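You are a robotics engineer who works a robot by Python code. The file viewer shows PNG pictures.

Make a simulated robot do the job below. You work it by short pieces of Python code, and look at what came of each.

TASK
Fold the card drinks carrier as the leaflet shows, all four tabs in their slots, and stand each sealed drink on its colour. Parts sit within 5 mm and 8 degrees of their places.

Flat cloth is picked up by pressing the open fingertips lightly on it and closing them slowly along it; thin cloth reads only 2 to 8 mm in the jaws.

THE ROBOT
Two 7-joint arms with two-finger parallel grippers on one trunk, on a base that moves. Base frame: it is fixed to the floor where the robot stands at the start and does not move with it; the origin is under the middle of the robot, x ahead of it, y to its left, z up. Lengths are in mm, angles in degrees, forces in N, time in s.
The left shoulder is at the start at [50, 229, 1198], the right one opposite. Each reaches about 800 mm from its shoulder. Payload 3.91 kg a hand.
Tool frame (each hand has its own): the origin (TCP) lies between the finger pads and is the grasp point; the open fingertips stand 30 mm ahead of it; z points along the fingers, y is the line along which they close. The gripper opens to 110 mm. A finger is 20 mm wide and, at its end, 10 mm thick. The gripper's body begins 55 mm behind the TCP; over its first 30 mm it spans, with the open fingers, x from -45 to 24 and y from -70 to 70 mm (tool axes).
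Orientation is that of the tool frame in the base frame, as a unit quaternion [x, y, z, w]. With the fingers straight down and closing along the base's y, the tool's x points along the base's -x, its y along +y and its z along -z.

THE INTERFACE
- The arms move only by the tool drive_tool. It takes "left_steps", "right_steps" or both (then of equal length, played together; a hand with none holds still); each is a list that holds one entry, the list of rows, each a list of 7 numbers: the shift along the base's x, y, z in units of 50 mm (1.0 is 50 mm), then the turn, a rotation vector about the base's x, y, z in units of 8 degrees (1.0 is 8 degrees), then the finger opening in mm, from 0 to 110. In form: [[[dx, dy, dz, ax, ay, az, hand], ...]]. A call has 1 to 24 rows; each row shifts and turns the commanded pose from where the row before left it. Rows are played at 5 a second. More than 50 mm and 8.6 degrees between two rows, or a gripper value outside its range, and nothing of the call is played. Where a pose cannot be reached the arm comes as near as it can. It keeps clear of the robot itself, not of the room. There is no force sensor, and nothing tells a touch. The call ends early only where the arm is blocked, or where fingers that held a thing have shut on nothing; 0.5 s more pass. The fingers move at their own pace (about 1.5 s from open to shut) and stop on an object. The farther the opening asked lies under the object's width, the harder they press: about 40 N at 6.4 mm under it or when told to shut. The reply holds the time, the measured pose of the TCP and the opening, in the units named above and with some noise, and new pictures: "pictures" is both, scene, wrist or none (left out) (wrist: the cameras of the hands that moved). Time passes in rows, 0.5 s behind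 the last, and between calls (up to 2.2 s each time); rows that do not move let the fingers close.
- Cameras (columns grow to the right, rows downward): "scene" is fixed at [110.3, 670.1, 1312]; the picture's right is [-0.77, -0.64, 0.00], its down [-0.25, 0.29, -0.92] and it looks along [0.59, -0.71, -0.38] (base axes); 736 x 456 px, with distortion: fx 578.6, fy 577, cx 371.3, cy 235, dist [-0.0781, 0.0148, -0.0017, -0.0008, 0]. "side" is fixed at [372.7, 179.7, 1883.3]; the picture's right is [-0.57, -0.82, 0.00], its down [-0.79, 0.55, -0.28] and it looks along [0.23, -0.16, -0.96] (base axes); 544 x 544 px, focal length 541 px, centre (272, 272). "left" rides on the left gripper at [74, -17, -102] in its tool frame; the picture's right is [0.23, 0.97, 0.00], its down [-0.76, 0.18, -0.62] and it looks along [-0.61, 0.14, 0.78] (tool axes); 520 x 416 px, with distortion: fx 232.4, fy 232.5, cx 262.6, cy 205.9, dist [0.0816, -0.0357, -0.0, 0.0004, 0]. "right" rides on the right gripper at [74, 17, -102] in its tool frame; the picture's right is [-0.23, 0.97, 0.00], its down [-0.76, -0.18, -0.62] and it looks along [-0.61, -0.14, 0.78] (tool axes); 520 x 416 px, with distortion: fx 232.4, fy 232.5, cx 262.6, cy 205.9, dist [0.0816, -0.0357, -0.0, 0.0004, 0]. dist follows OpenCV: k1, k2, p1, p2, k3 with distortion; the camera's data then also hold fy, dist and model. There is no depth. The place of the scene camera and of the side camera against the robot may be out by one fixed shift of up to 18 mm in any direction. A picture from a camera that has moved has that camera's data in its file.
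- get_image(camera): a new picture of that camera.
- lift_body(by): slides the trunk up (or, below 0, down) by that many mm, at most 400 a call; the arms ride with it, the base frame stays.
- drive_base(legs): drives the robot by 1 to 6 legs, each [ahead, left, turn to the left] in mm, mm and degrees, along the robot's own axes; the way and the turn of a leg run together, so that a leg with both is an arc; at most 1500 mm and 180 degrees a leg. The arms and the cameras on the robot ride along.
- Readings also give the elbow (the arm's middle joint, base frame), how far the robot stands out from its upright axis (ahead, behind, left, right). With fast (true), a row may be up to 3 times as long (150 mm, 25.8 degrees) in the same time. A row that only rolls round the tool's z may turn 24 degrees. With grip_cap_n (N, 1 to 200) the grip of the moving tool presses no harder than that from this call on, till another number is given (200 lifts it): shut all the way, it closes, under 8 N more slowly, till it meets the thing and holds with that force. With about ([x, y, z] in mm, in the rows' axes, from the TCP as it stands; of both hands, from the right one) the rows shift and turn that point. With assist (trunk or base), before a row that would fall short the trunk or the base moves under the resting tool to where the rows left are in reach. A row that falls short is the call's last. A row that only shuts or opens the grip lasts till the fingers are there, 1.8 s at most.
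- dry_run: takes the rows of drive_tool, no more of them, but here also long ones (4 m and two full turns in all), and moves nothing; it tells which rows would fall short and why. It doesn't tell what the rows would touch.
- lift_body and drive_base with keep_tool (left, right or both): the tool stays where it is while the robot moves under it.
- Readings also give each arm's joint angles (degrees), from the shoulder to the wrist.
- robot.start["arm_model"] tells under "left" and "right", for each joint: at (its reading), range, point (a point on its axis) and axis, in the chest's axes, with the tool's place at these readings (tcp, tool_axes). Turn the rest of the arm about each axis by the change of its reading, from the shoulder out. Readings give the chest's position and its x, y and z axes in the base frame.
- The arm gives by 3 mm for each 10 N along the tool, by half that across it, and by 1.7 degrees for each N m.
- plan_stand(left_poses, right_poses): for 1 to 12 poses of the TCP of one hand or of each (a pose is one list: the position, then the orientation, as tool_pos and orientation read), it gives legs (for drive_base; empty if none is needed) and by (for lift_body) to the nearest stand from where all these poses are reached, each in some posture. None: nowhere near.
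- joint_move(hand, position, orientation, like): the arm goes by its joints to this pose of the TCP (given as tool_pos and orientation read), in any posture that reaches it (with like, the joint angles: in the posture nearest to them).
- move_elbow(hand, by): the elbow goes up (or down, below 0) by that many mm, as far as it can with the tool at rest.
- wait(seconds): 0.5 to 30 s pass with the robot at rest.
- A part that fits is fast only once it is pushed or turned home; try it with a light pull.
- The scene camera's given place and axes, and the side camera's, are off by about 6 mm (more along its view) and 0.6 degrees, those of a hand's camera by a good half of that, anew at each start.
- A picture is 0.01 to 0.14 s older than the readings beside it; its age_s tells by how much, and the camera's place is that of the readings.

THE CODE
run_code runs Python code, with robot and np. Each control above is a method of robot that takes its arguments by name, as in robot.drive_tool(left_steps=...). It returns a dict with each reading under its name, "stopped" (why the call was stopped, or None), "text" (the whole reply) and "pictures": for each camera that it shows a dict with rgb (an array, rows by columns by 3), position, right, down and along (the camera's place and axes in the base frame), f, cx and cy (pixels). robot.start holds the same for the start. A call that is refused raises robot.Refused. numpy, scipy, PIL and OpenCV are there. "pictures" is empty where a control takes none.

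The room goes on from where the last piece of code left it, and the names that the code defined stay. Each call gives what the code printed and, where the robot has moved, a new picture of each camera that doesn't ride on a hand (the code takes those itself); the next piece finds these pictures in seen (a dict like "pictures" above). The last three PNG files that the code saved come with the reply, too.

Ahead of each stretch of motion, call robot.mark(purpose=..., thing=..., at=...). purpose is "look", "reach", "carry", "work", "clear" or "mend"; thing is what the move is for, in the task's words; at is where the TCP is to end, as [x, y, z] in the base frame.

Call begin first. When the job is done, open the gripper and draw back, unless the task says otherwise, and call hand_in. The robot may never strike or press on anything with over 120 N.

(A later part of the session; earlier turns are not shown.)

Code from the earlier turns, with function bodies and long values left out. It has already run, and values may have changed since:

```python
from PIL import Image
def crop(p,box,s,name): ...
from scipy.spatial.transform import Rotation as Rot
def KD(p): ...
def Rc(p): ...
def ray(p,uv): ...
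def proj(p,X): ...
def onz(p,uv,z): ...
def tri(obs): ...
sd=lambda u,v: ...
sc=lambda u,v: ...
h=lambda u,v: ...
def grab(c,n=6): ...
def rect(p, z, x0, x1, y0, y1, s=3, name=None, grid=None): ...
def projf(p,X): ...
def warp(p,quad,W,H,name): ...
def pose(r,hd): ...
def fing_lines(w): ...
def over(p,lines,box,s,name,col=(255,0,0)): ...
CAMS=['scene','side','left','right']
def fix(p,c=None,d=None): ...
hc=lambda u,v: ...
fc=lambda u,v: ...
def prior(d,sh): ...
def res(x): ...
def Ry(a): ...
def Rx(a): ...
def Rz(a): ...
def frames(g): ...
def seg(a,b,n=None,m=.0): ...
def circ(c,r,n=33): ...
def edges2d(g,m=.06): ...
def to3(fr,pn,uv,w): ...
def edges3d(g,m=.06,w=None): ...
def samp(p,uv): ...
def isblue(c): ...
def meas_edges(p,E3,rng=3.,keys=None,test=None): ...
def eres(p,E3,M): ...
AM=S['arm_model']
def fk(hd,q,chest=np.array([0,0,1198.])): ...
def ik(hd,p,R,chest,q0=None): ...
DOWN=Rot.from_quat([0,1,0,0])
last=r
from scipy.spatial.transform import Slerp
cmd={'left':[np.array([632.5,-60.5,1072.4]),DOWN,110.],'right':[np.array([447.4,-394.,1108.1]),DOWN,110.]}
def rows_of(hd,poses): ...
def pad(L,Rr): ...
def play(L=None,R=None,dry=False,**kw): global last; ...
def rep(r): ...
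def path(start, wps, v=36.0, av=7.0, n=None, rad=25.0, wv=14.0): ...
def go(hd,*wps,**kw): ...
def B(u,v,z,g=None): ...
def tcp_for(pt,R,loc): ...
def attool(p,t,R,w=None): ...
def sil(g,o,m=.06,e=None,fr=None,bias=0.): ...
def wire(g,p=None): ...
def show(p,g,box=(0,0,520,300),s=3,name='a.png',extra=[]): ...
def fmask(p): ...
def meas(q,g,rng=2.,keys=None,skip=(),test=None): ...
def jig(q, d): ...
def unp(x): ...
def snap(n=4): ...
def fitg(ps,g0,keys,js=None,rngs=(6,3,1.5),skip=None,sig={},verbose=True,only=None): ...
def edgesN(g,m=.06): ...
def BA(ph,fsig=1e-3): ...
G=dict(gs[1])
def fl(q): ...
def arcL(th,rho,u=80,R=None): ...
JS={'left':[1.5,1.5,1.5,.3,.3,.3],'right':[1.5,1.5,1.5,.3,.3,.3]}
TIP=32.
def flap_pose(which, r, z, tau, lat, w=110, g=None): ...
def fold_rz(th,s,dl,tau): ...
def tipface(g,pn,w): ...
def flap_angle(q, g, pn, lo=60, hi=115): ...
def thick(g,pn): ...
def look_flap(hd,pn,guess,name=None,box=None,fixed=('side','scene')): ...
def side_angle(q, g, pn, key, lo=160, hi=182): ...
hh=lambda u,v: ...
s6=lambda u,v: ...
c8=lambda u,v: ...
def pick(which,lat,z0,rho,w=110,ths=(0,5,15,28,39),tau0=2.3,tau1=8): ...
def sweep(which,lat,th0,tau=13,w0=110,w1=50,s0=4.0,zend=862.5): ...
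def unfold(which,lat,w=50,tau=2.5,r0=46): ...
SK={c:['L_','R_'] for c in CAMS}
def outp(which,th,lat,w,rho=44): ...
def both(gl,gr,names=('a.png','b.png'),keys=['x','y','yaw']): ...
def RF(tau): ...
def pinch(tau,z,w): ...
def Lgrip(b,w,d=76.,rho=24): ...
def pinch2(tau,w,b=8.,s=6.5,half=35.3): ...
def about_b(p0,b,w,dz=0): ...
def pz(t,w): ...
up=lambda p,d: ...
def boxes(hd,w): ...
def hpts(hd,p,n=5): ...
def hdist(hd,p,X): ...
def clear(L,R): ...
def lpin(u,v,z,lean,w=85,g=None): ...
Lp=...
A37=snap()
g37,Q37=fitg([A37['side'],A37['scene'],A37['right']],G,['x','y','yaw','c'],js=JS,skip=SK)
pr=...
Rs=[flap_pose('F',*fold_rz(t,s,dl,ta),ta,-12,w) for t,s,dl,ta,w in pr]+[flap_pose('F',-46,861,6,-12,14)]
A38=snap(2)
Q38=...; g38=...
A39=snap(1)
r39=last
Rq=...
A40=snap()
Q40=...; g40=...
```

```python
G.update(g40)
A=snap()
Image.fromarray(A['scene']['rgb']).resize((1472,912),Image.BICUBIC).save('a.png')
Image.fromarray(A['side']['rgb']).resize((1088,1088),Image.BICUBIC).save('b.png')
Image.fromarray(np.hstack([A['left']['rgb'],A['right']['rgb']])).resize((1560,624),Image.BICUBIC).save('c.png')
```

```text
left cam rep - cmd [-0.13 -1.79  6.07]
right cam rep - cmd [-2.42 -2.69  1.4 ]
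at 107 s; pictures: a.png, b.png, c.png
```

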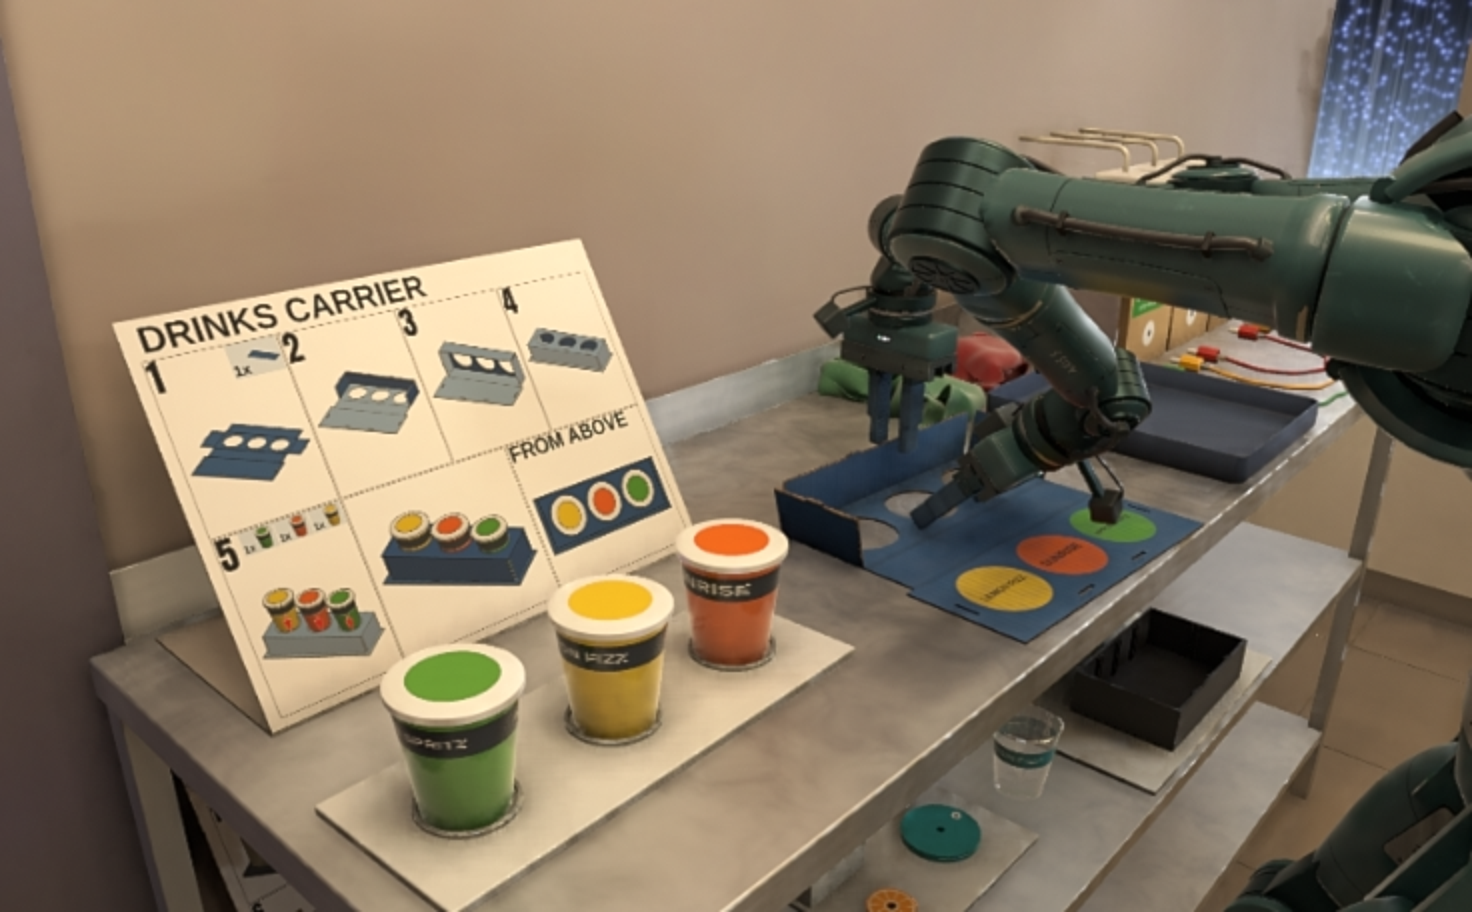

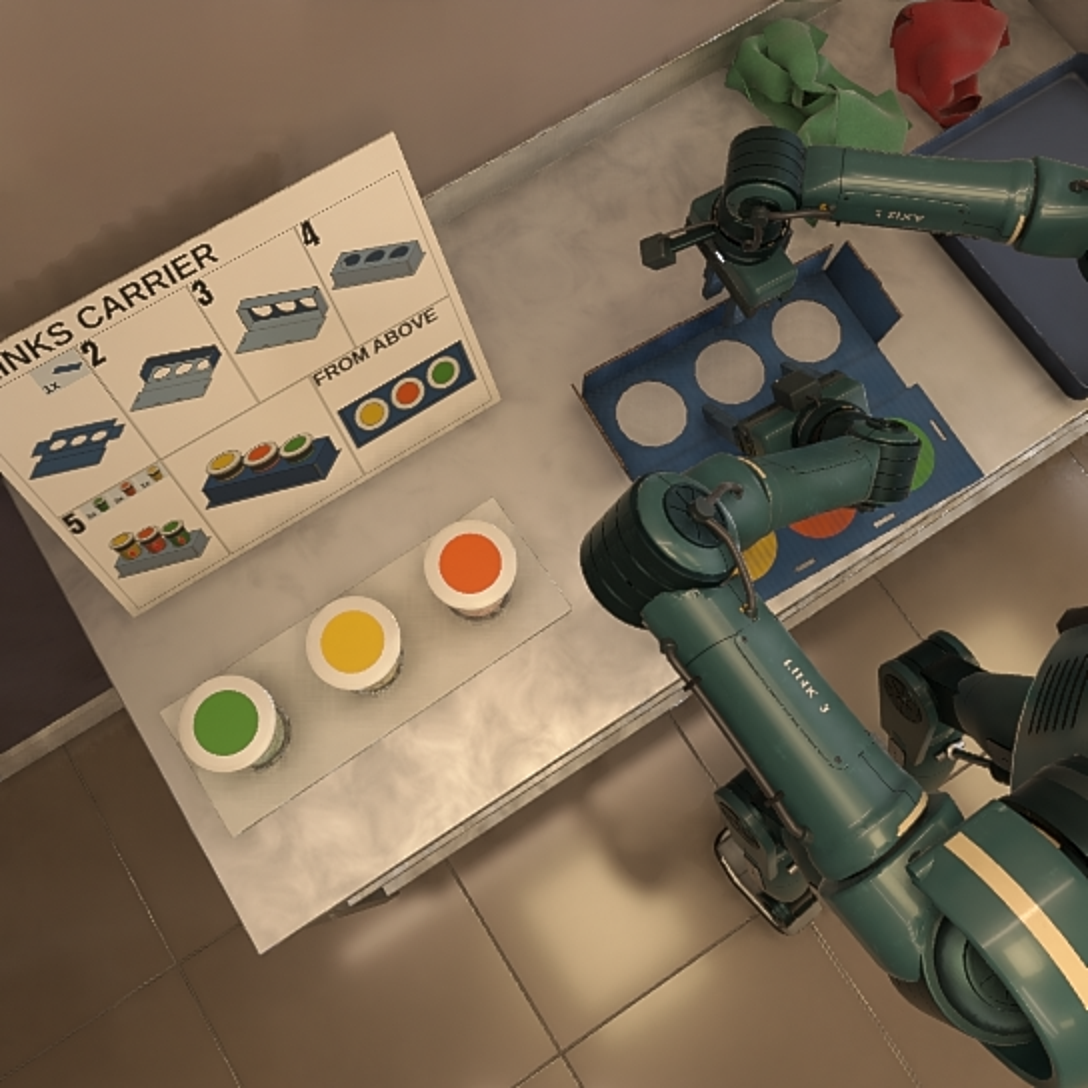

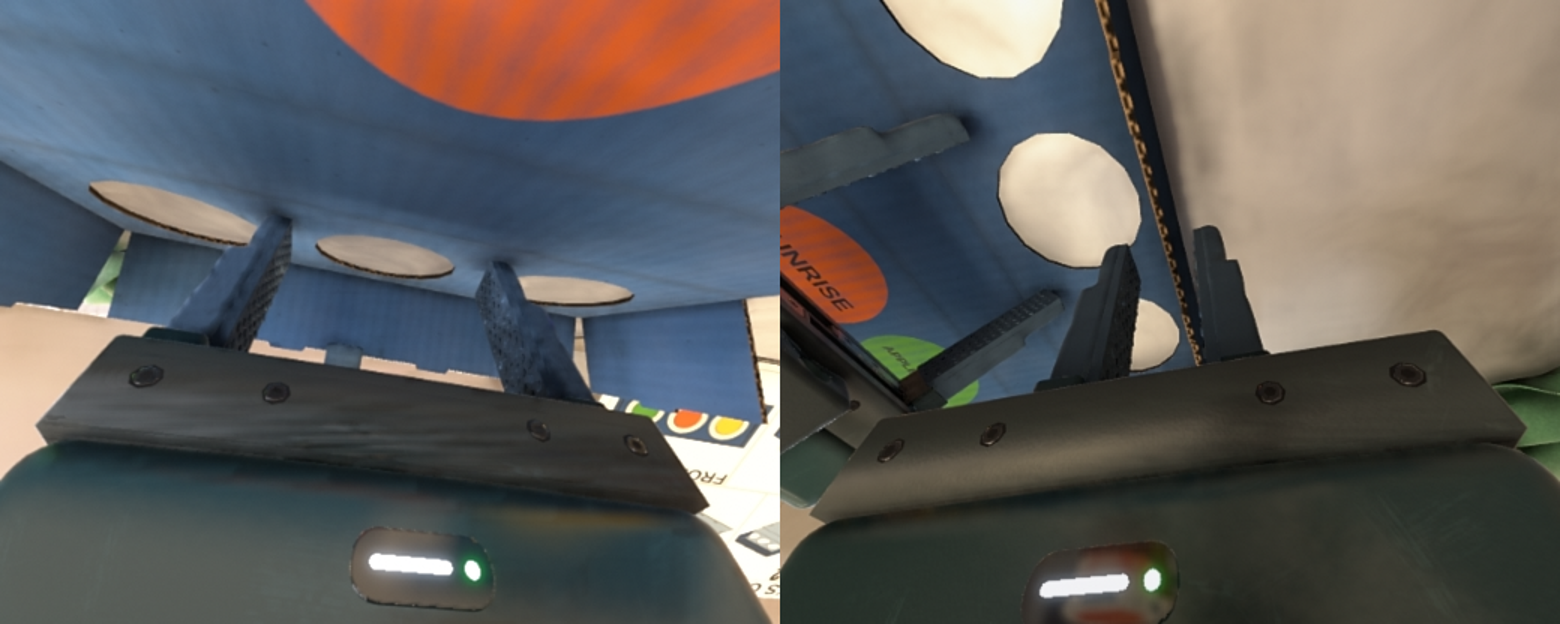

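```python
A0=A
g,Q=fitg([A['side'],A['scene'],A['right']],dict(G),['x','y','yaw','c'],js=JS,skip=SK)
print(flap_angle(Q[2],g,'front',80,100))
p0=tuple(cmd['right'])
rs=[18,27,32.7,32.7,32.7,27,18,11]
Rr=[flap_pose('F',r,906,0,-12,26,g=dict(G,x=553.9044,y=-251.7782,yaw=-4.74163)) for r in rs]
print(Rr[-1][0],p0[0])
clear(None,Rr)
robot.mark(purpose='work',thing='long flap of the drinks carrier',at=Rr[2][0].tolist())
play(None,Rr)
A=snap()
g,Q=fitg([A['side'],A['scene'],A['right']],dict(G),['x','y','yaw'],js=JS,skip=SK)
a=flap_angle(Q[2],g,'front',70,100); print(a)
Image.fromarray(np.hstack([A0['right']['rgb'][:280,120:400],A['right']['rgb'][:280,120:400]])).resize((1680,840),Image.BICUBIC).save('a.png')
```

```text
{'x': (554.36, 0.11), 'y': (-252.26, 0.13), 'yaw': (-4.63, 0.05), 'c': (93.78, 0.57)}
 jig right [-1.3   1.07  1.52 -0.24 -0.16  0.06]
 n,rms [('side', 108, 0.21), ('scene', 165, 0.32), ('right', 59, 0.13)]
(91.29725514601864, 0.2579730153083801)
[ 709.76 -276.75  938.  ] [ 709.76 -276.75  938.  ]
hands [66, 74, 80, 80, 80, 74, 66, 60]
lowest [875, 875, 875, 875, 875, 875, 875, 875]
left cmd [ 610.81 -256.52  883.97] err [-2.71  0.62  7.03] fk err [-0.75 -0.8  11.06] rot [-0.12 -0.81 -0.15] w 83.9 q [  93.4    5.  -125.8  102.4 -144.3   67.4  -61.8]
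right cmd [ 709.76 -276.75  938.  ] err [-3.46  0.75  0.3 ] fk err [-1.15  0.16  3.7 ] rot [-0.24  0.09 -0.2 ] w 25.9 q [ 81.9   5.  -87.9  50.9 -97.1  86.3 -39.1]
t 109.1 chest [128.6, -239.8, 1193.2] [-414.0, 89.0]
left cam rep - cmd [-0.13 -1.79  6.07]
right cam rep - cmd [-2.62 -0.49 -0.5 ]
{'x': (554.39, 0.11), 'y': (-252.26, 0.13), 'yaw': (-4.65, 0.05)}
 jig right [-1.14  1.86  0.46 -0.35 -0.26 -0.02]
 n,rms [('side', 112, 0.19), ('scene', 171, 0.49), ('right', 56, 0.12)]
(81.85875091239451, 0.25911810994148254)
at 109 s; pictures: scene, side, a.png
```

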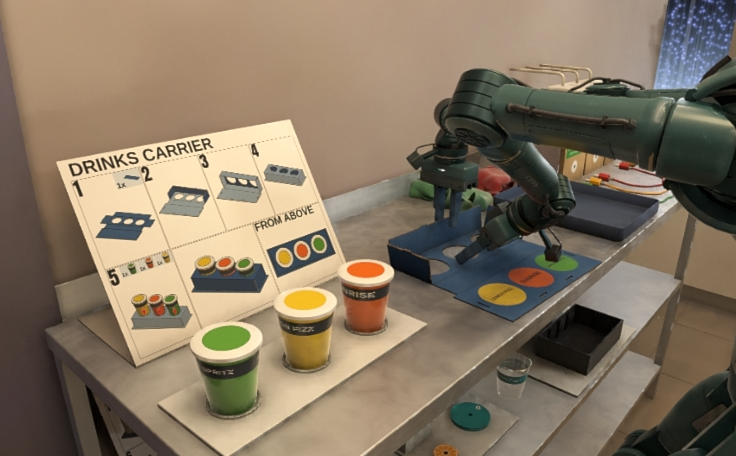

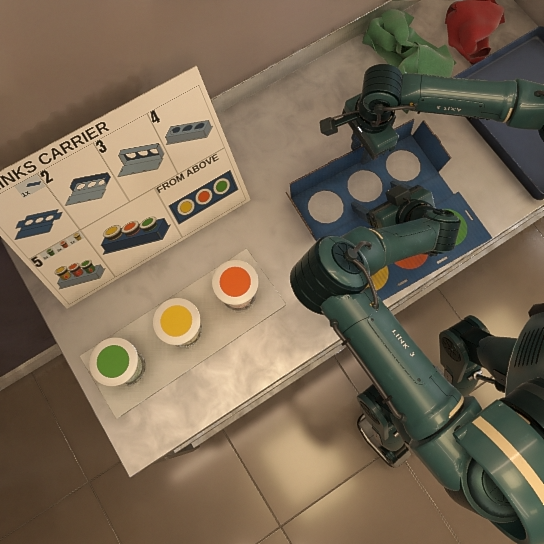

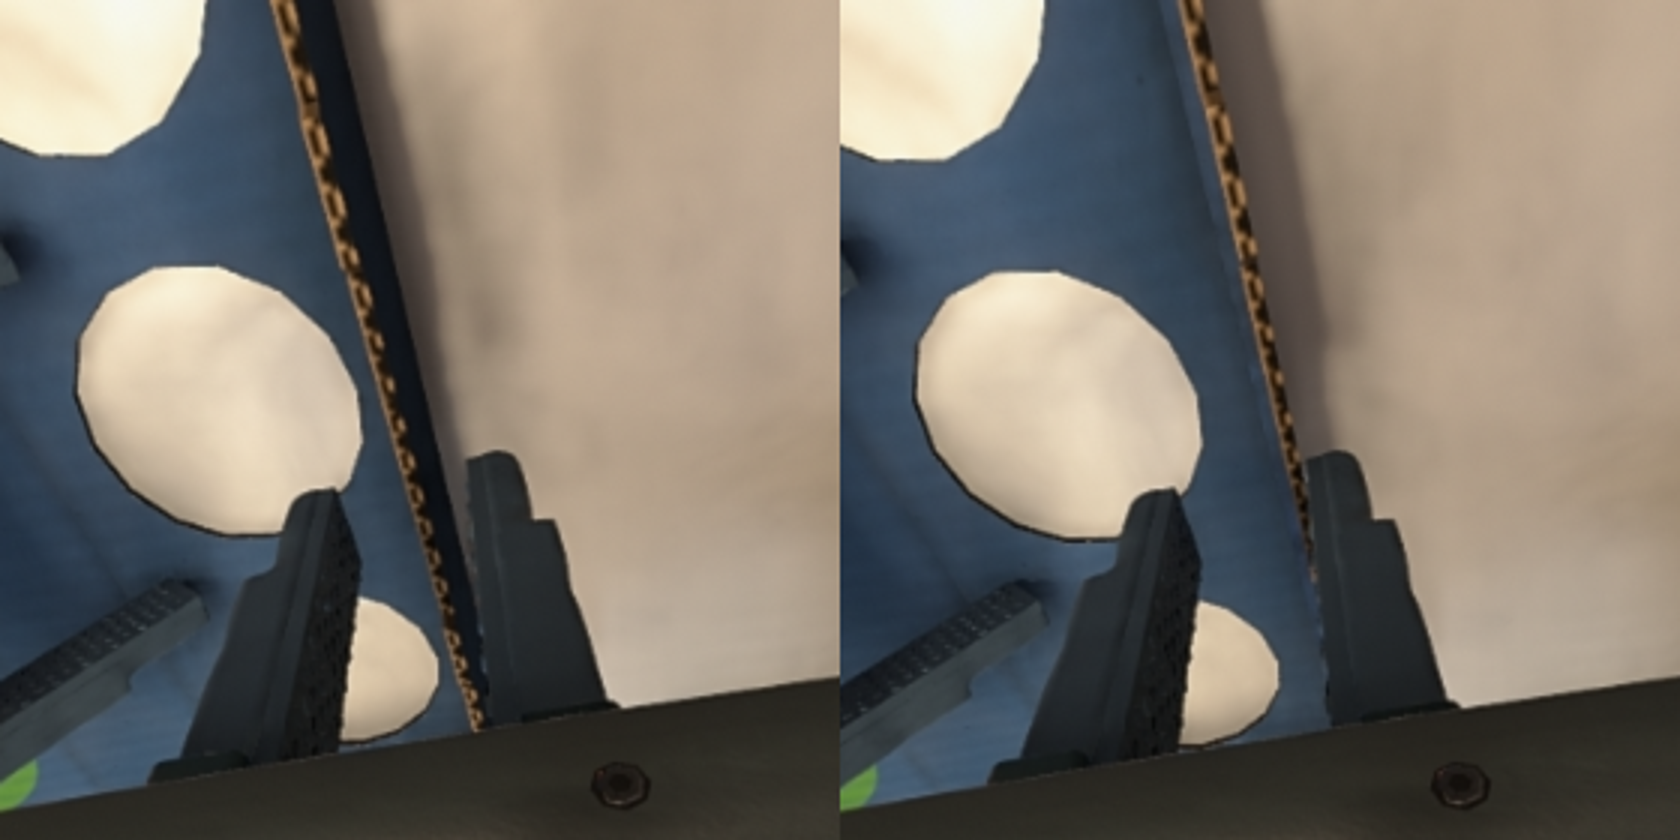

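```python
g37p=dict(G,x=553.9044,y=-251.7782,yaw=-4.74163)
Rr=[flap_pose('F',r,906,0,-12,26,g=g37p) for r in (7.5,5,4)]
robot.mark(purpose='work',thing='long flap of the drinks carrier',at=Rr[-1][0].tolist())
play(None,Rr)
A1=A; A=snap()
g,Q=fitg([A['side'],A['scene'],A['right']],dict(G,c=89),['x','y','yaw'],js=JS,skip=SK)
a=flap_angle(Q[2],g,'front',70,100); print(a); g['c']=a[0]
Image.fromarray(np.hstack([over(Q[2],[],(120,0,400,280),3,None),over(Q[2],thick(g,'front')+wire(g,Q[2]),(120,0,400,280),3,None)])).save('a.png')
print(JS,SK)
```

```text
left cmd [ 610.81 -256.52  883.97] err [-2.71  0.62  7.03] fk err [-0.75 -0.8  11.06] rot [-0.12 -0.81 -0.15] w 83.8 q [  93.4    5.  -125.8  102.4 -144.3   67.4  -61.8]
right cmd [ 702.78 -276.17  938.  ] err [-1.58 -0.73  1.  ] fk err [-0.16  0.23  3.52] rot [-0.24  0.09 -0.2 ] w 25.9 q [ 81.8   6.  -88.   53.5 -97.2  86.4 -37.6]
t 110.0 chest [128.6, -239.8, 1193.2] [-414.0, 89.0]
left cam rep - cmd [-0.13 -1.79  5.97]
right cam rep - cmd [-1.54 -1.17 -0.8 ]
{'x': (554.3, 0.11), 'y': (-252.26, 0.13), 'yaw': (-4.62, 0.05)}
 jig right [ 0.05  1.62  0.16 -0.32 -0.19  0.03]
 n,rms [('side', 109, 0.19), ('scene', 166, 0.35), ('right', 60, 0.12)]
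(88.0046696487265, 0.16505588591098785)
{'left': [1.5, 1.5, 1.5, 0.3, 0.3, 0.3], 'right': [1.5, 1.5, 1.5, 0.3, 0.3, 0.3]} {'scene': ['L_', 'R_'], 'side': ['L_', 'R_'], 'left': ['L_', 'R_'], 'right': ['L_', 'R_']}
at 110 s; pictures: scene, side, a.png
```

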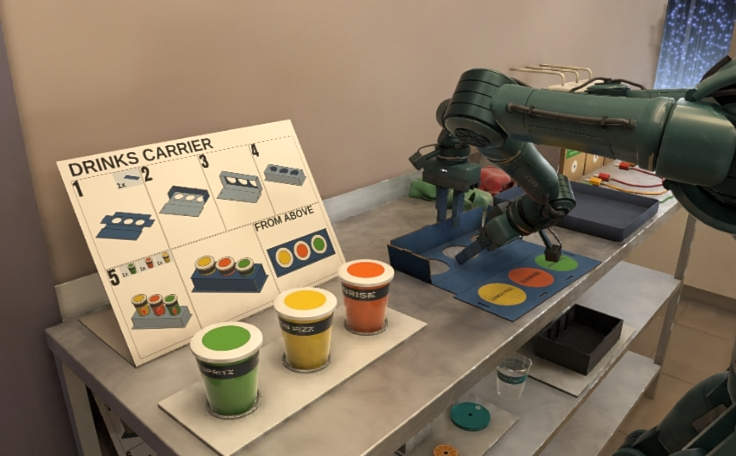

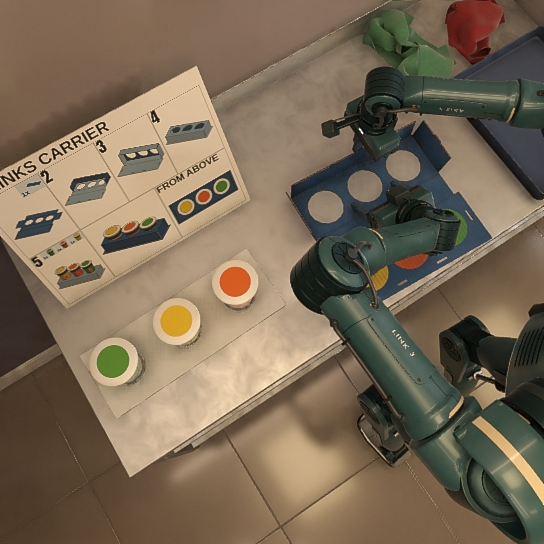

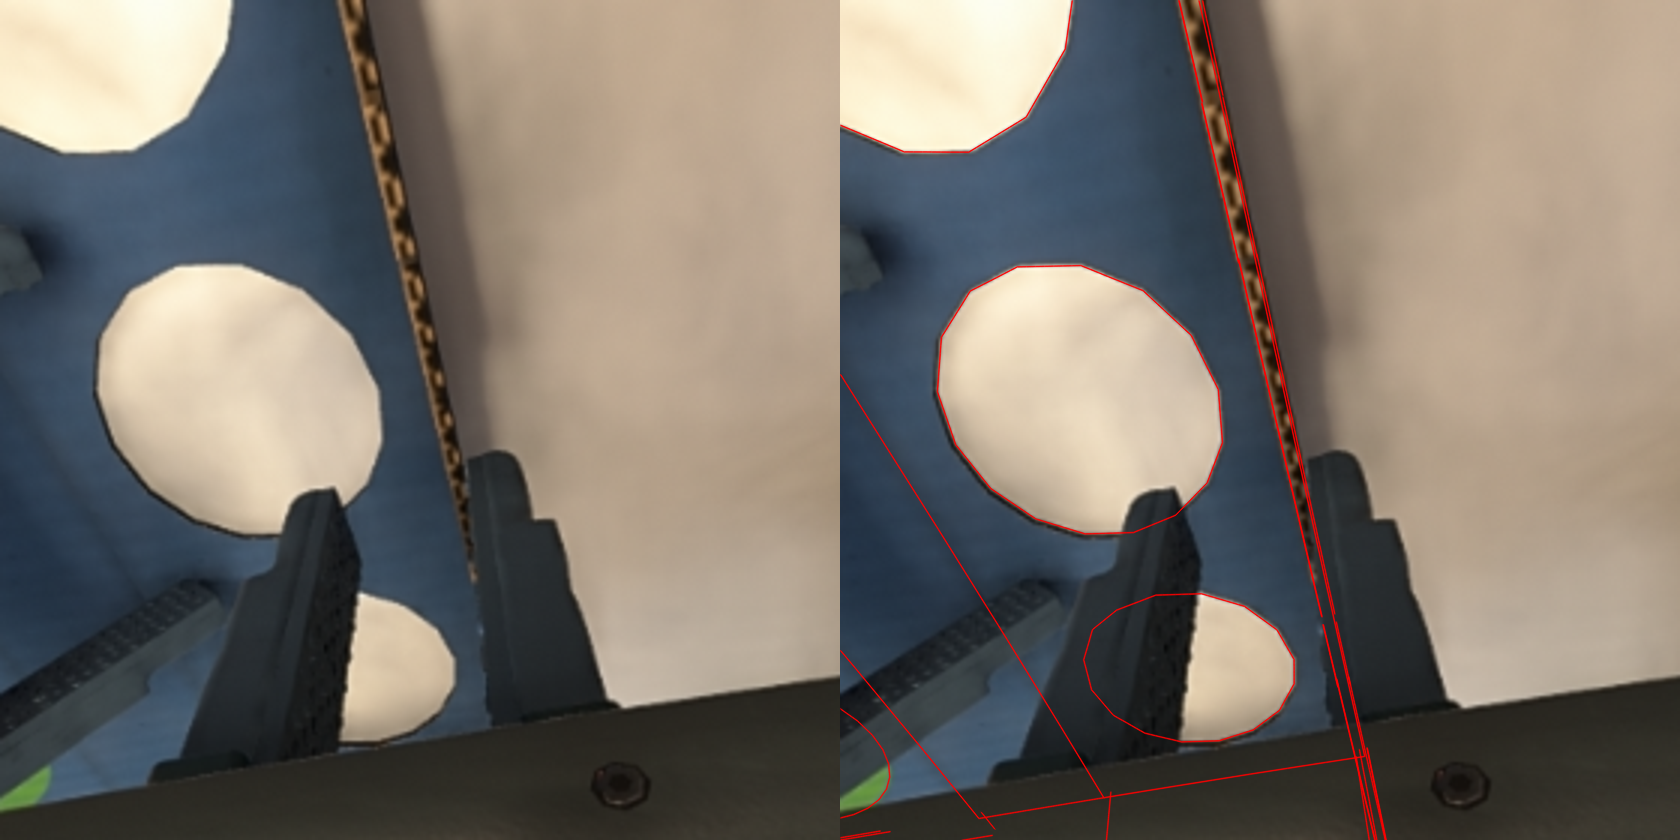

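```python
G.update(x=554.35,y=-252.26,yaw=-4.63,c=88.5,dL=75.3,dR=76.5)
print([ (hd,AM[hd]['range']) for hd in ('left','right')])
CH=np.array([129.8,-241.1,1194.5])
def egrip(pn,g,w,d=89.8,ud=66,rho=22,pre=20,up=0):
    gg=dict(g,dL=d,dR=d); fr=frames(gg); s=1 if pn=='L' else -1
    o,R=fr[pn]; Rt=fr['deck'][1]*Rx(s*(d-90))*Ry(pre)*DOWN
    return (tcp_for(o+R.apply([ud,s*rho,0]),Rt,[0,0,TIP])+[0,0,up],Rt,w)
def iks(hd,ps,q=None,ch=None):
    q=np.array(last[hd+'_joint angles']) if q is None else q
    for p in ps:
        q,e=ik(hd,p[0],p[1],CH if ch is None else ch,q); print(hd,p[0].round(0),q.round(0),round(e,1),'elbow',fk(hd,q,CH if ch is None else ch)[2][3].round(0))
    return q
gE=dict(G,x=600,y=-258,yaw=0,b=90)
def gmix(t,b): return dict(G,b=b,**{k:G[k]+(gE[k]-G[k])*t for k in('x','y','yaw')})
for hd,pn in(('left','L'),('right','R')):
    ps=[egrip(pn,G,44,up=45),egrip(pn,G,44)]+[egrip(pn,gmix(t,90*t),3) for t in(.25,.5,.75,1)]
    iks(hd,ps); print('low',[hpts(hd,p)[:750,2].min().round(0) for p in ps])
print(last['text'])
```

```text
[('left', [[-66.0, 170.0], [-23.0, 147.0], [-147.0, 147.0], [2.0, 144.0], [-164.0, 164.0], [-115.0, 115.0], [-172.0, 172.0]]), ('right', [[-66.0, 170.0], [-23.0, 147.0], [-147.0, 147.0], [2.0, 144.0], [-164.0, 164.0], [-115.0, 115.0], [-172.0, 172.0]])]
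left [ 697. -113.  957.] [  83.    7.  -86.   35.  -88.  104. -156.] 0.0 elbow [ 488.    5. 1158.]
left [ 697. -113.  912.] [  79.    4.  -87.   29.  -90.  100. -159.] 0.0 elbow [ 485.   -9. 1137.]
left [ 679. -110.  937.] [  78.   26.  -84.   76. -102.   86. -134.] 0.0 elbow [ 462.  106. 1139.]
left [ 654. -108.  951.] [  75.   37.  -84.  103. -125.   78. -115.] 0.0 elbow [ 430.  160. 1130.]
left [ 627. -107.  951.] [  67.   43.  -87.  120. -158.   78.  -97.] 0.0 elbow [ 402.  184. 1101.]
left [ 602. -108.  936.] [ 106.   11. -144.  123. -161.   88.  -36.] 41.6 elbow [ 480.   33. 1261.]
low [np.float64(997.0), np.float64(952.0), np.float64(991.0), np.float64(988.0), np.float64(934.0), np.float64(869.0)]
right [ 672. -413.  957.] [  81.   21.  -83.   53.  -86.  104. -142.] 0.0 elbow [ 473. -562. 1150.]
right [ 672. -413.  912.] [  77.   19.  -85.   50.  -88.   99. -144.] 0.0 elbow [ 472. -554. 1130.]
right [ 661. -410.  937.] [  77.   34.  -83.   84. -102.   87. -127.] 0.0 elbow [ 443. -625. 1138.]
right [ 642. -408.  951.] [  74.   43.  -84.  107. -125.   79. -111.] 0.0 elbow [ 412. -666. 1132.]
right [ 620. -408.  951.] [  67.   48.  -87.  123. -158.   77.  -97.] 0.0 elbow [ 383. -688. 1108.]
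right [ 602. -408.  936.] [ 107.   16. -144.  124. -161.   86.  -39.] 58.6 elbow [ 473. -544. 1267.]
low [np.float64(997.0), np.float64(952.0), np.float64(991.0), np.float64(988.0), np.float64(934.0), np.float64(869.0)]
clock: 110.0
left_tool_pos: [608.1, -255.9, 891.0]
left_orientation: [0.04, 0.924, -0.017, 0.381]
left_grip_width: 83.8
left_joint angles: [93.4, 5.0, -125.8, 102.4, -144.3, 67.4, -61.8]
left_elbow: [488.8, -1.0, 1198.3]
right_tool_pos: [701.2, -276.9, 939.0]
right_orientation: [0.737, 0.676, -0.002, 0.001]
right_grip_width: 25.9
right_joint angles: [81.8, 6.0, -88.0, 53.5, -97.2, 86.4, -37.6]
right_elbow: [484.4, -482.9, 1147.4]
right joints allow a turn about the tool's z of: [210.0, -130.0]
trunk travel left (down, up): [-414.0, 89.0]
robot x, y, heading: [128.0, -238.6, -0.2]
stands out: [630.0, 295.0, 304.0, 305.0]
chest position: [128.6, -239.8, 1193.2]
chest axes: [[1.0, -0.0016, 0.0018], [0.0017, 1.0, -0.0002], [-0.0018, 0.0002, 1.0]]
at 110 s; pictures: none, as the robot has not moved
```

```python
for xe in (600,615,640):
  for dz in (60,0,-60,-120,-200):
    gE=dict(G,x=xe,y=-258,yaw=0,b=90); out=[]
    for hd,pn in(('left','L'),('right','R')):
        q=np.array(last[hd+'_joint angles']); bm=-1
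        for t in np.linspace(0,1,19):
            p=egrip(pn,gmix(t,90*t),3); q2,e=ik(hd,p[0],p[1],CH+[0,0,dz],q)
            if e>1: break
            q=q2; bm=90*t
        out.append((bm,q.round(0).tolist()))
    print(xe,dz,out)
gE=dict(G,x=613,y=-258,yaw=0,b=90)
Lp=[egrip('L',G,44,up=45),egrip('L',G,44)]+[egrip('L',gmix(t,90*t),3) for t in np.linspace(0,1,19)[1:]]
Rp=[egrip('R',G,44,up=45),egrip('R',G,44)]+[egrip('R',gmix(t,90*t),3) for t in np.linspace(0,1,19)[1:]]
play(Lp,Rp,dry=True);
```

```text
600 60 [(-1, [93.0, 5.0, -126.0, 102.0, -144.0, 67.0, -62.0]), (np.float64(65.0), [71.0, 45.0, -101.0, 116.0, -161.0, 69.0, -88.0])]
600 0 [(np.float64(75.0), [109.0, 24.0, -142.0, 123.0, -161.0, 68.0, -49.0]), (np.float64(69.99999999999999), [74.0, 48.0, -98.0, 124.0, -161.0, 75.0, -89.0])]
600 -60 [(np.float64(80.0), [107.0, 34.0, -130.0, 129.0, -161.0, 76.0, -61.0]), (np.float64(75.0), [74.0, 51.0, -90.0, 130.0, -160.0, 80.0, -93.0])]
600 -120 [(np.float64(90.0), [125.0, 21.0, -144.0, 135.0, -161.0, 80.0, -41.0]), (np.float64(85.0), [119.0, 40.0, -134.0, 136.0, -161.0, 75.0, -61.0])]
600 -200 [(np.float64(90.0), [119.0, 40.0, -118.0, 137.0, -152.0, 82.0, -70.0]), (np.float64(90.0), [104.0, 52.0, -103.0, 139.0, -156.0, 83.0, -84.0])]
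615 60 [(-1, [93.0, 5.0, -126.0, 102.0, -144.0, 67.0, -62.0]), (np.float64(65.0), [66.0, 45.0, -95.0, 114.0, -161.0, 69.0, -93.0])]
615 0 [(np.float64(75.0), [106.0, 27.0, -138.0, 120.0, -161.0, 67.0, -54.0]), (np.float64(69.99999999999999), [70.0, 48.0, -92.0, 121.0, -161.0, 74.0, -93.0])]
615 -60 [(np.float64(80.0), [105.0, 35.0, -127.0, 126.0, -161.0, 74.0, -64.0]), (np.float64(75.0), [75.0, 50.0, -90.0, 127.0, -160.0, 79.0, -94.0])]
615 -120 [(np.float64(85.0), [101.0, 41.0, -113.0, 131.0, -161.0, 81.0, -75.0]), (np.float64(85.0), [115.0, 42.0, -130.0, 133.0, -161.0, 74.0, -65.0])]
615 -200 [(np.float64(90.0), [118.0, 40.0, -118.0, 134.0, -152.0, 80.0, -71.0]), (np.float64(90.0), [103.0, 52.0, -103.0, 136.0, -157.0, 81.0, -85.0])]
640 60 [(-1, [93.0, 5.0, -126.0, 102.0, -144.0, 67.0, -62.0]), (np.float64(65.0), [66.0, 44.0, -93.0, 110.0, -160.0, 67.0, -95.0])]
640 0 [(np.float64(75.0), [100.0, 32.0, -130.0, 116.0, -161.0, 66.0, -64.0]), (np.float64(69.99999999999999), [70.0, 47.0, -91.0, 117.0, -160.0, 72.0, -95.0])]
640 -60 [(np.float64(80.0), [100.0, 37.0, -121.0, 122.0, -161.0, 72.0, -70.0]), (np.float64(80.0), [118.0, 30.0, -144.0, 124.0, -161.0, 64.0, -51.0])]
640 -120 [(np.float64(85.0), [98.0, 42.0, -110.0, 126.0, -161.0, 78.0, -79.0]), (np.float64(85.0), [109.0, 45.0, -122.0, 128.0, -161.0, 72.0, -72.0])]
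640 -200 [(np.float64(90.0), [117.0, 39.0, -118.0, 129.0, -153.0, 76.0, -73.0]), (np.float64(90.0), [103.0, 51.0, -102.0, 131.0, -157.0, 77.0, -87.0])]
DRY left hand would fall short: row 19, 20 (row 19: joint 3, 5 at its end (1 is at the shoulder); short by 8.0 mm and 5.0 degrees; another posture of the arm reaches the last pose; with assist the robot looks for a place from which the rows are in reach)
right hand would fall short: row 18, 19, 20 (row 18: joint 5 at its end (1 is at the shoulder); short by 5.0 mm and 6.0 degrees; another posture of the arm reaches the last pose; with assist the robot looks for a place from which the rows are in reach)
at 110 s; pictures: scene, side
```

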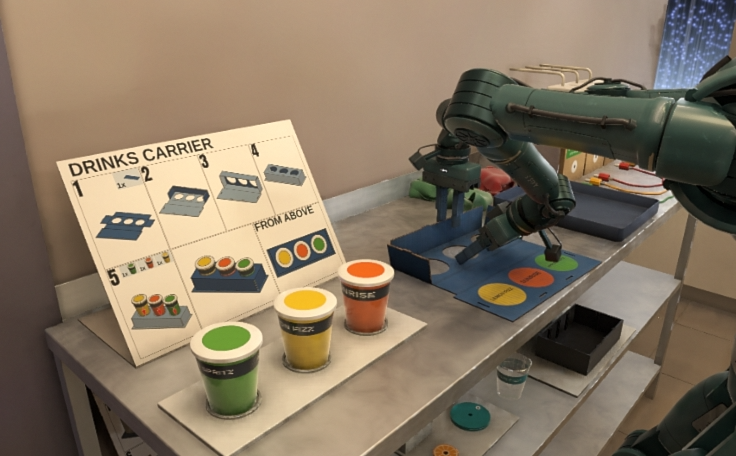

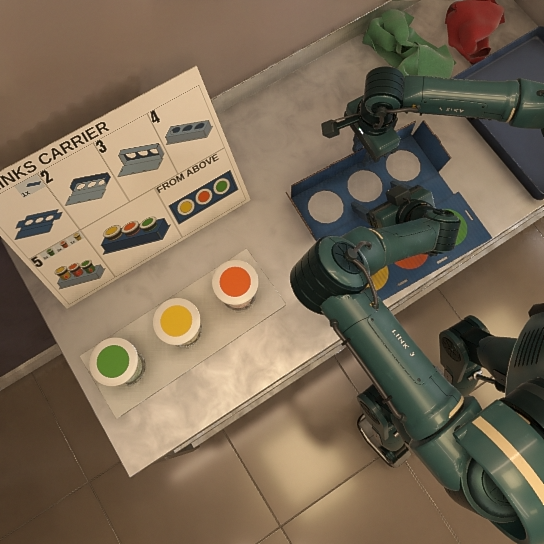

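```python
EP={'L':dict(pre=28,ud=40,rho=23),'R':dict(pre=34,ud=40,rho=23)}
eg=lambda pn,g,w,**k: egrip(pn,g,w,**dict(EP[pn],**k))
gE=dict(G,x=610,y=-262,yaw=0,b=90)
Lp=[eg('L',G,50,up=45),eg('L',G,50)]+[eg('L',gmix(t,90*t),3) for t in np.r_[np.linspace(0,.9,10)[1:],.93,.95,.97,.985,1]]
Rp=[eg('R',G,50,up=45),eg('R',G,50)]+[eg('R',gmix(t,90*t),3) for t in np.r_[np.linspace(0,.9,10)[1:],.93,.95,.97,.985,1]]
play(Lp,Rp,dry=True); clear(Lp,Rp)
iks('left',Lp[:2]); iks('right',Rp[:2])
l0=cmd['left']; r0=cmd['right']
r1=flap_pose('F',3.1,906.5,0,-12,26,g=g37p); r2=flap_pose('F',7,916,0,-12,26,g=g37p); r3=flap_pose('F',9,934,0,-13,26,g=g37p)
Rr=[r1,r2]+path(r2,[r3,eg('R',G,50,up=56),eg('R',G,50)],n=19,rad=14)
Ll=[tuple(l0),tuple(l0)]+path(l0,[(l0[0]+[-2,0,26],),(eg('L',G,50,up=58)[0]+[-20,-60,0],Rz(G['yaw'])*Ry(4)*DOWN,50),eg('L',G,50,up=56),eg('L',G,50)],n=19,rad=16)
clear(Ll,Rr); play(Ll,Rr,dry=True)
def cardpts(g,names=('floor','wall','deck','front','L','R'),st=4.):
    fr=frames(g); W=g['W']; out=[]
    box=dict(floor=(-g['FD'],0,-g['FW'],g['FW']),wall=(0,g['H'],-W,W),deck=(0,g['D'],-W,W),front=(0,g['F']+2.8,-W+g['fg'],W-g['fg']),L=(g['eg'],g['D']-g['eg'],0,g['E']+2.8),R=(g['eg'],g['D']-g['eg'],-g['E']-2.8,0))
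    for n in names:
        u0,u1,v0,v1=box[n]; U=np.stack(np.meshgrid(np.linspace(u0,u1,int((u1-u0)/st)+2),np.linspace(v0,v1,int((v1-v0)/st)+2)),-1).reshape(-1,2)
        if n=='deck': U=U[np.min([np.hypot(U[:,0]-g['hu'],U[:,1]-i*g['pit']) for i in(-1,0,1)],0)>g['hr']]
        out.append(to3(fr,n,U,0))
    return np.concatenate(out)
def cclear(hd,ps,gs,names=('floor','wall','deck','front','L','R')):
    if isinstance(gs,dict): X=cardpts(gs,names); d=[hdist(hd,p,X).min()-1.5 for p in ps]
    else: d=[hdist(hd,p,cardpts(g,names)).min()-1.5 for p,g in zip(ps,gs)]
    print(hd,'to card',np.round(d,0).astype(int).tolist())
cclear('left',Ll,G,('front','L','R')); cclear('right',Rr,G,('front','L','R'))
for hd,q in(('left',Ll),('right',Rr)):
    r=np.array(rows_of(hd,q)); print(np.round(np.linalg.norm(r[:,:3],axis=1)*50),np.round(np.linalg.norm(r[:,3:6],axis=1)*8,1))
```

```text
DRY left hand would fall short: row 14, 15, 16 (row 14: joint 3, 5 at its end (1 is at the shoulder); short by 3.0 mm and 2.0 degrees; another posture of the arm reaches the last pose; with assist the robot looks for a place from which the rows are in reach)
right hand would fall short: row 15, 16 (row 15: joint 3, 5 at its end (1 is at the shoulder); short by 3.0 mm and 3.0 degrees; another posture of the arm reaches the last pose; with assist the robot looks for a place from which the rows are in reach)
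hands [186, 186, 186, 186, 186, 186, 186, 186, 186, 186, 186, 186, 186, 186, 186, 186]
lowest [977, 932, 951, 969, 981, 984, 980, 969, 945, 919, 892, 883, 878, 872, 868, 864]
left [ 675. -111.  956.] [  82.    5.  -85.   32.  -87.  111. -157.] 0.0 elbow [ 487.   -3. 1151.]
left [ 675. -111.  911.] [  78.    2.  -86.   24.  -89.  107. -161.] 0.0 elbow [ 484.  -22. 1131.]
right [ 653. -411.  954.] [  82.   15.  -90.   40.  -76.  112. -148.] 0.0 elbow [ 482. -529. 1151.]
right [ 653. -411.  909.] [  78.   12.  -91.   34.  -78.  108. -152.] 0.0 elbow [ 480. -514. 1130.]
hands [54, 63, 66, 58, 45, 42, 39, 41, 22, 12, 15, 29, 54, 82, 113, 141, 163, 183, 186, 186, 186]
lowest [875, 875, 886, 904, 924, 942, 961, 978, 987, 997, 1003, 1001, 999, 997, 994, 992, 990, 988, 964, 942, 932]
DRY every row is in reach
left to card [72, 72, 73, 74, 72, 69, 67, 66, 64, 61, 56, 50, 45, 35, 25, 19, 18, 15, 9, 9, 9]
right to card [0, 4, 13, 17, 16, 15, 14, 13, 12, 13, 16, 20, 25, 30, 23, 19, 18, 19, 10, 11, 11]
[ 0.  0. 11. 16. 12. 12. 12. 12. 12. 12. 12. 12. 12. 13. 13. 13. 13. 12. 24. 18.  8.] [0.  0.  0.  1.1 5.1 5.1 5.1 5.1 5.1 5.1 5.1 5.1 5.1 5.1 5.1 5.1 5.1 4.4 0.  0.  0. ]
[ 1. 10. 13.  8. 10. 10. 10. 10. 10. 10. 10. 10. 10. 10. 10. 10. 10. 10. 24. 22. 10.] [0.  0.  0.  4.1 6.4 6.4 6.4 6.4 6.4 6.4 6.4 6.4 6.4 6.4 6.4 6.4 6.4 6.4 1.7 0.  0. ]
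at 110 s; pictures: scene, side
```

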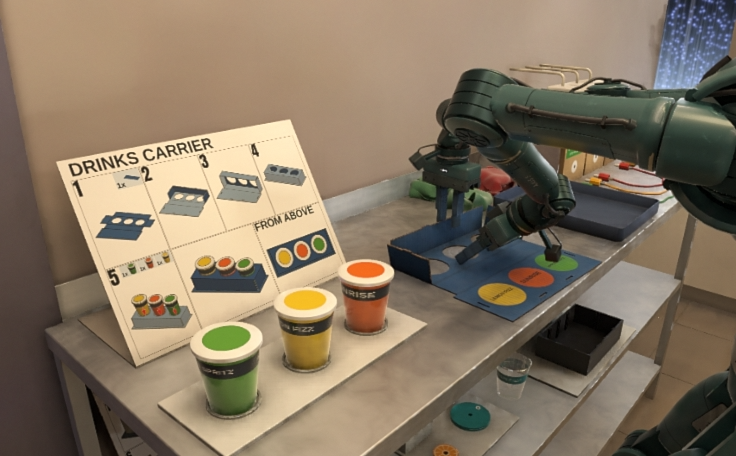

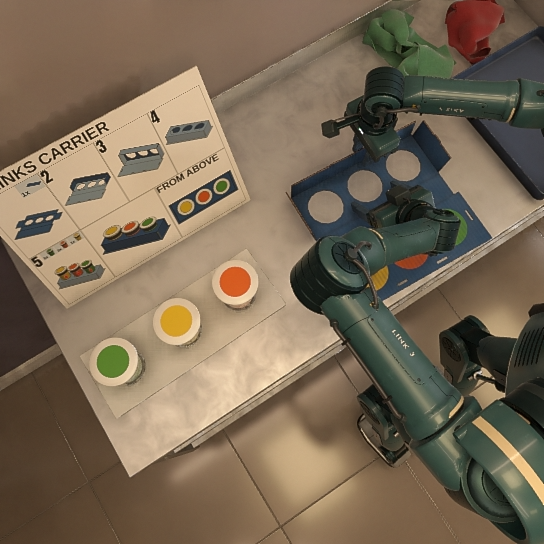

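```python
hR=eg('R',G,50,up=56,pre=29); hL=eg('L',G,50,up=56,pre=23)
mR=Slerp([0,1],Rot.concatenate([r3[1],hR[1]]))(.4)
Rr=[r1,r2]+path(r2,[r3,(r3[0]*.25+hR[0]*.75+[8,0,0],mR,40),hR,eg('R',G,50)],n=19,rad=14)
Ll=[tuple(l0),tuple(l0)]+path(l0,[(l0[0]+[-2,0,26],),(hL[0]+[-32,-52,0],Rz(G['yaw'])*Ry(-12)*DOWN,55),hL,eg('L',G,50)],n=19,rad=16)
clear(Ll,Rr); r=play(Ll,Rr,dry=True)
cclear('left',Ll,G,('front','L','R')); cclear('right',Rr,G,('front','L','R'))
X=cardpts(G,('front','L','R'))
ok='every row' in r['text'] and min(hdist('left',p,X).min() for p in Ll)>7 and min(hdist('right',p,X).min() for p in Rr[2:])>7 and min(hdist('left',l,hpts('right',q)).min() for l,q in zip(Ll,Rr))>25
print(ok)
if ok:
    robot.mark(purpose='reach',thing='end flaps of the drinks carrier',at=Ll[-1][0].tolist())
    play(Ll,Rr)
    A,g,Q=both(75.3,76.5)
    print([flap_angle(q,g,'front',80,100) for q in Q[2:]])
    Image.fromarray(np.hstack([A['left']['rgb'],A['right']['rgb']])).resize((1560,624),Image.BICUBIC).save('c.png')
```

```text
hands [54, 63, 67, 58, 47, 50, 56, 49, 58, 66, 75, 91, 108, 127, 147, 164, 176, 185, 186, 186, 186]
lowest [875, 875, 885, 903, 925, 945, 966, 986, 999, 1008, 1007, 1005, 1004, 1002, 1001, 999, 997, 994, 967, 943, 932]
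DRY every row is in reach
left to card [72, 72, 73, 74, 72, 71, 67, 57, 48, 39, 33, 28, 24, 21, 19, 19, 20, 14, 9, 9, 9]
right to card [0, 4, 13, 17, 16, 15, 14, 14, 15, 17, 20, 23, 21, 20, 19, 19, 20, 20, 10, 11, 11]
True
left cmd [ 674.74 -111.2   910.76] err [0.86 0.5  2.04] fk err [ 1.3  -0.54  6.03] rot [-0.03 -0.21 -0.04] w 51.0 q [  83.7    0.8 -113.    24.1  -62.8  101.5 -162.8]
right cmd [ 653.33 -411.07  909.03] err [-1.23 -1.43  0.67] fk err [-0.4  -1.53  4.24] rot [-0.15 -0.02 -0.3 ] w 48.9 q [  77.5   12.3  -89.6   34.6  -79.4  108.7 -151.5]
t 115.4 chest [130.3, -240.5, 1195.2] [-414.0, 89.0]
left cam rep - cmd [ 1.   -1.89  3.08]
right cam rep - cmd [-0.77 -2.68  1.67]
{'x': (554.24, 0.08), 'y': (-251.54, 0.09), 'yaw': (-4.79, 0.04)}
 jig left [ 2.44  0.6   1.47 -0.38  0.01  0.17]
 jig right [ 1.03 -2.02 -0.05  0.08 -0.11  0.  ]
 n,rms [('side', 159, 0.14), ('scene', 246, 0.24), ('left', 58, 0.12), ('right', 50, 0.11)]
L (76.23267907244352, 0.300682932138443) R (76.3174715880497, 0.25223174691200256)
[(nan, 0.0), (nan, 0.0)]
at 115 s; pictures: scene, side, a.png, c.png
```

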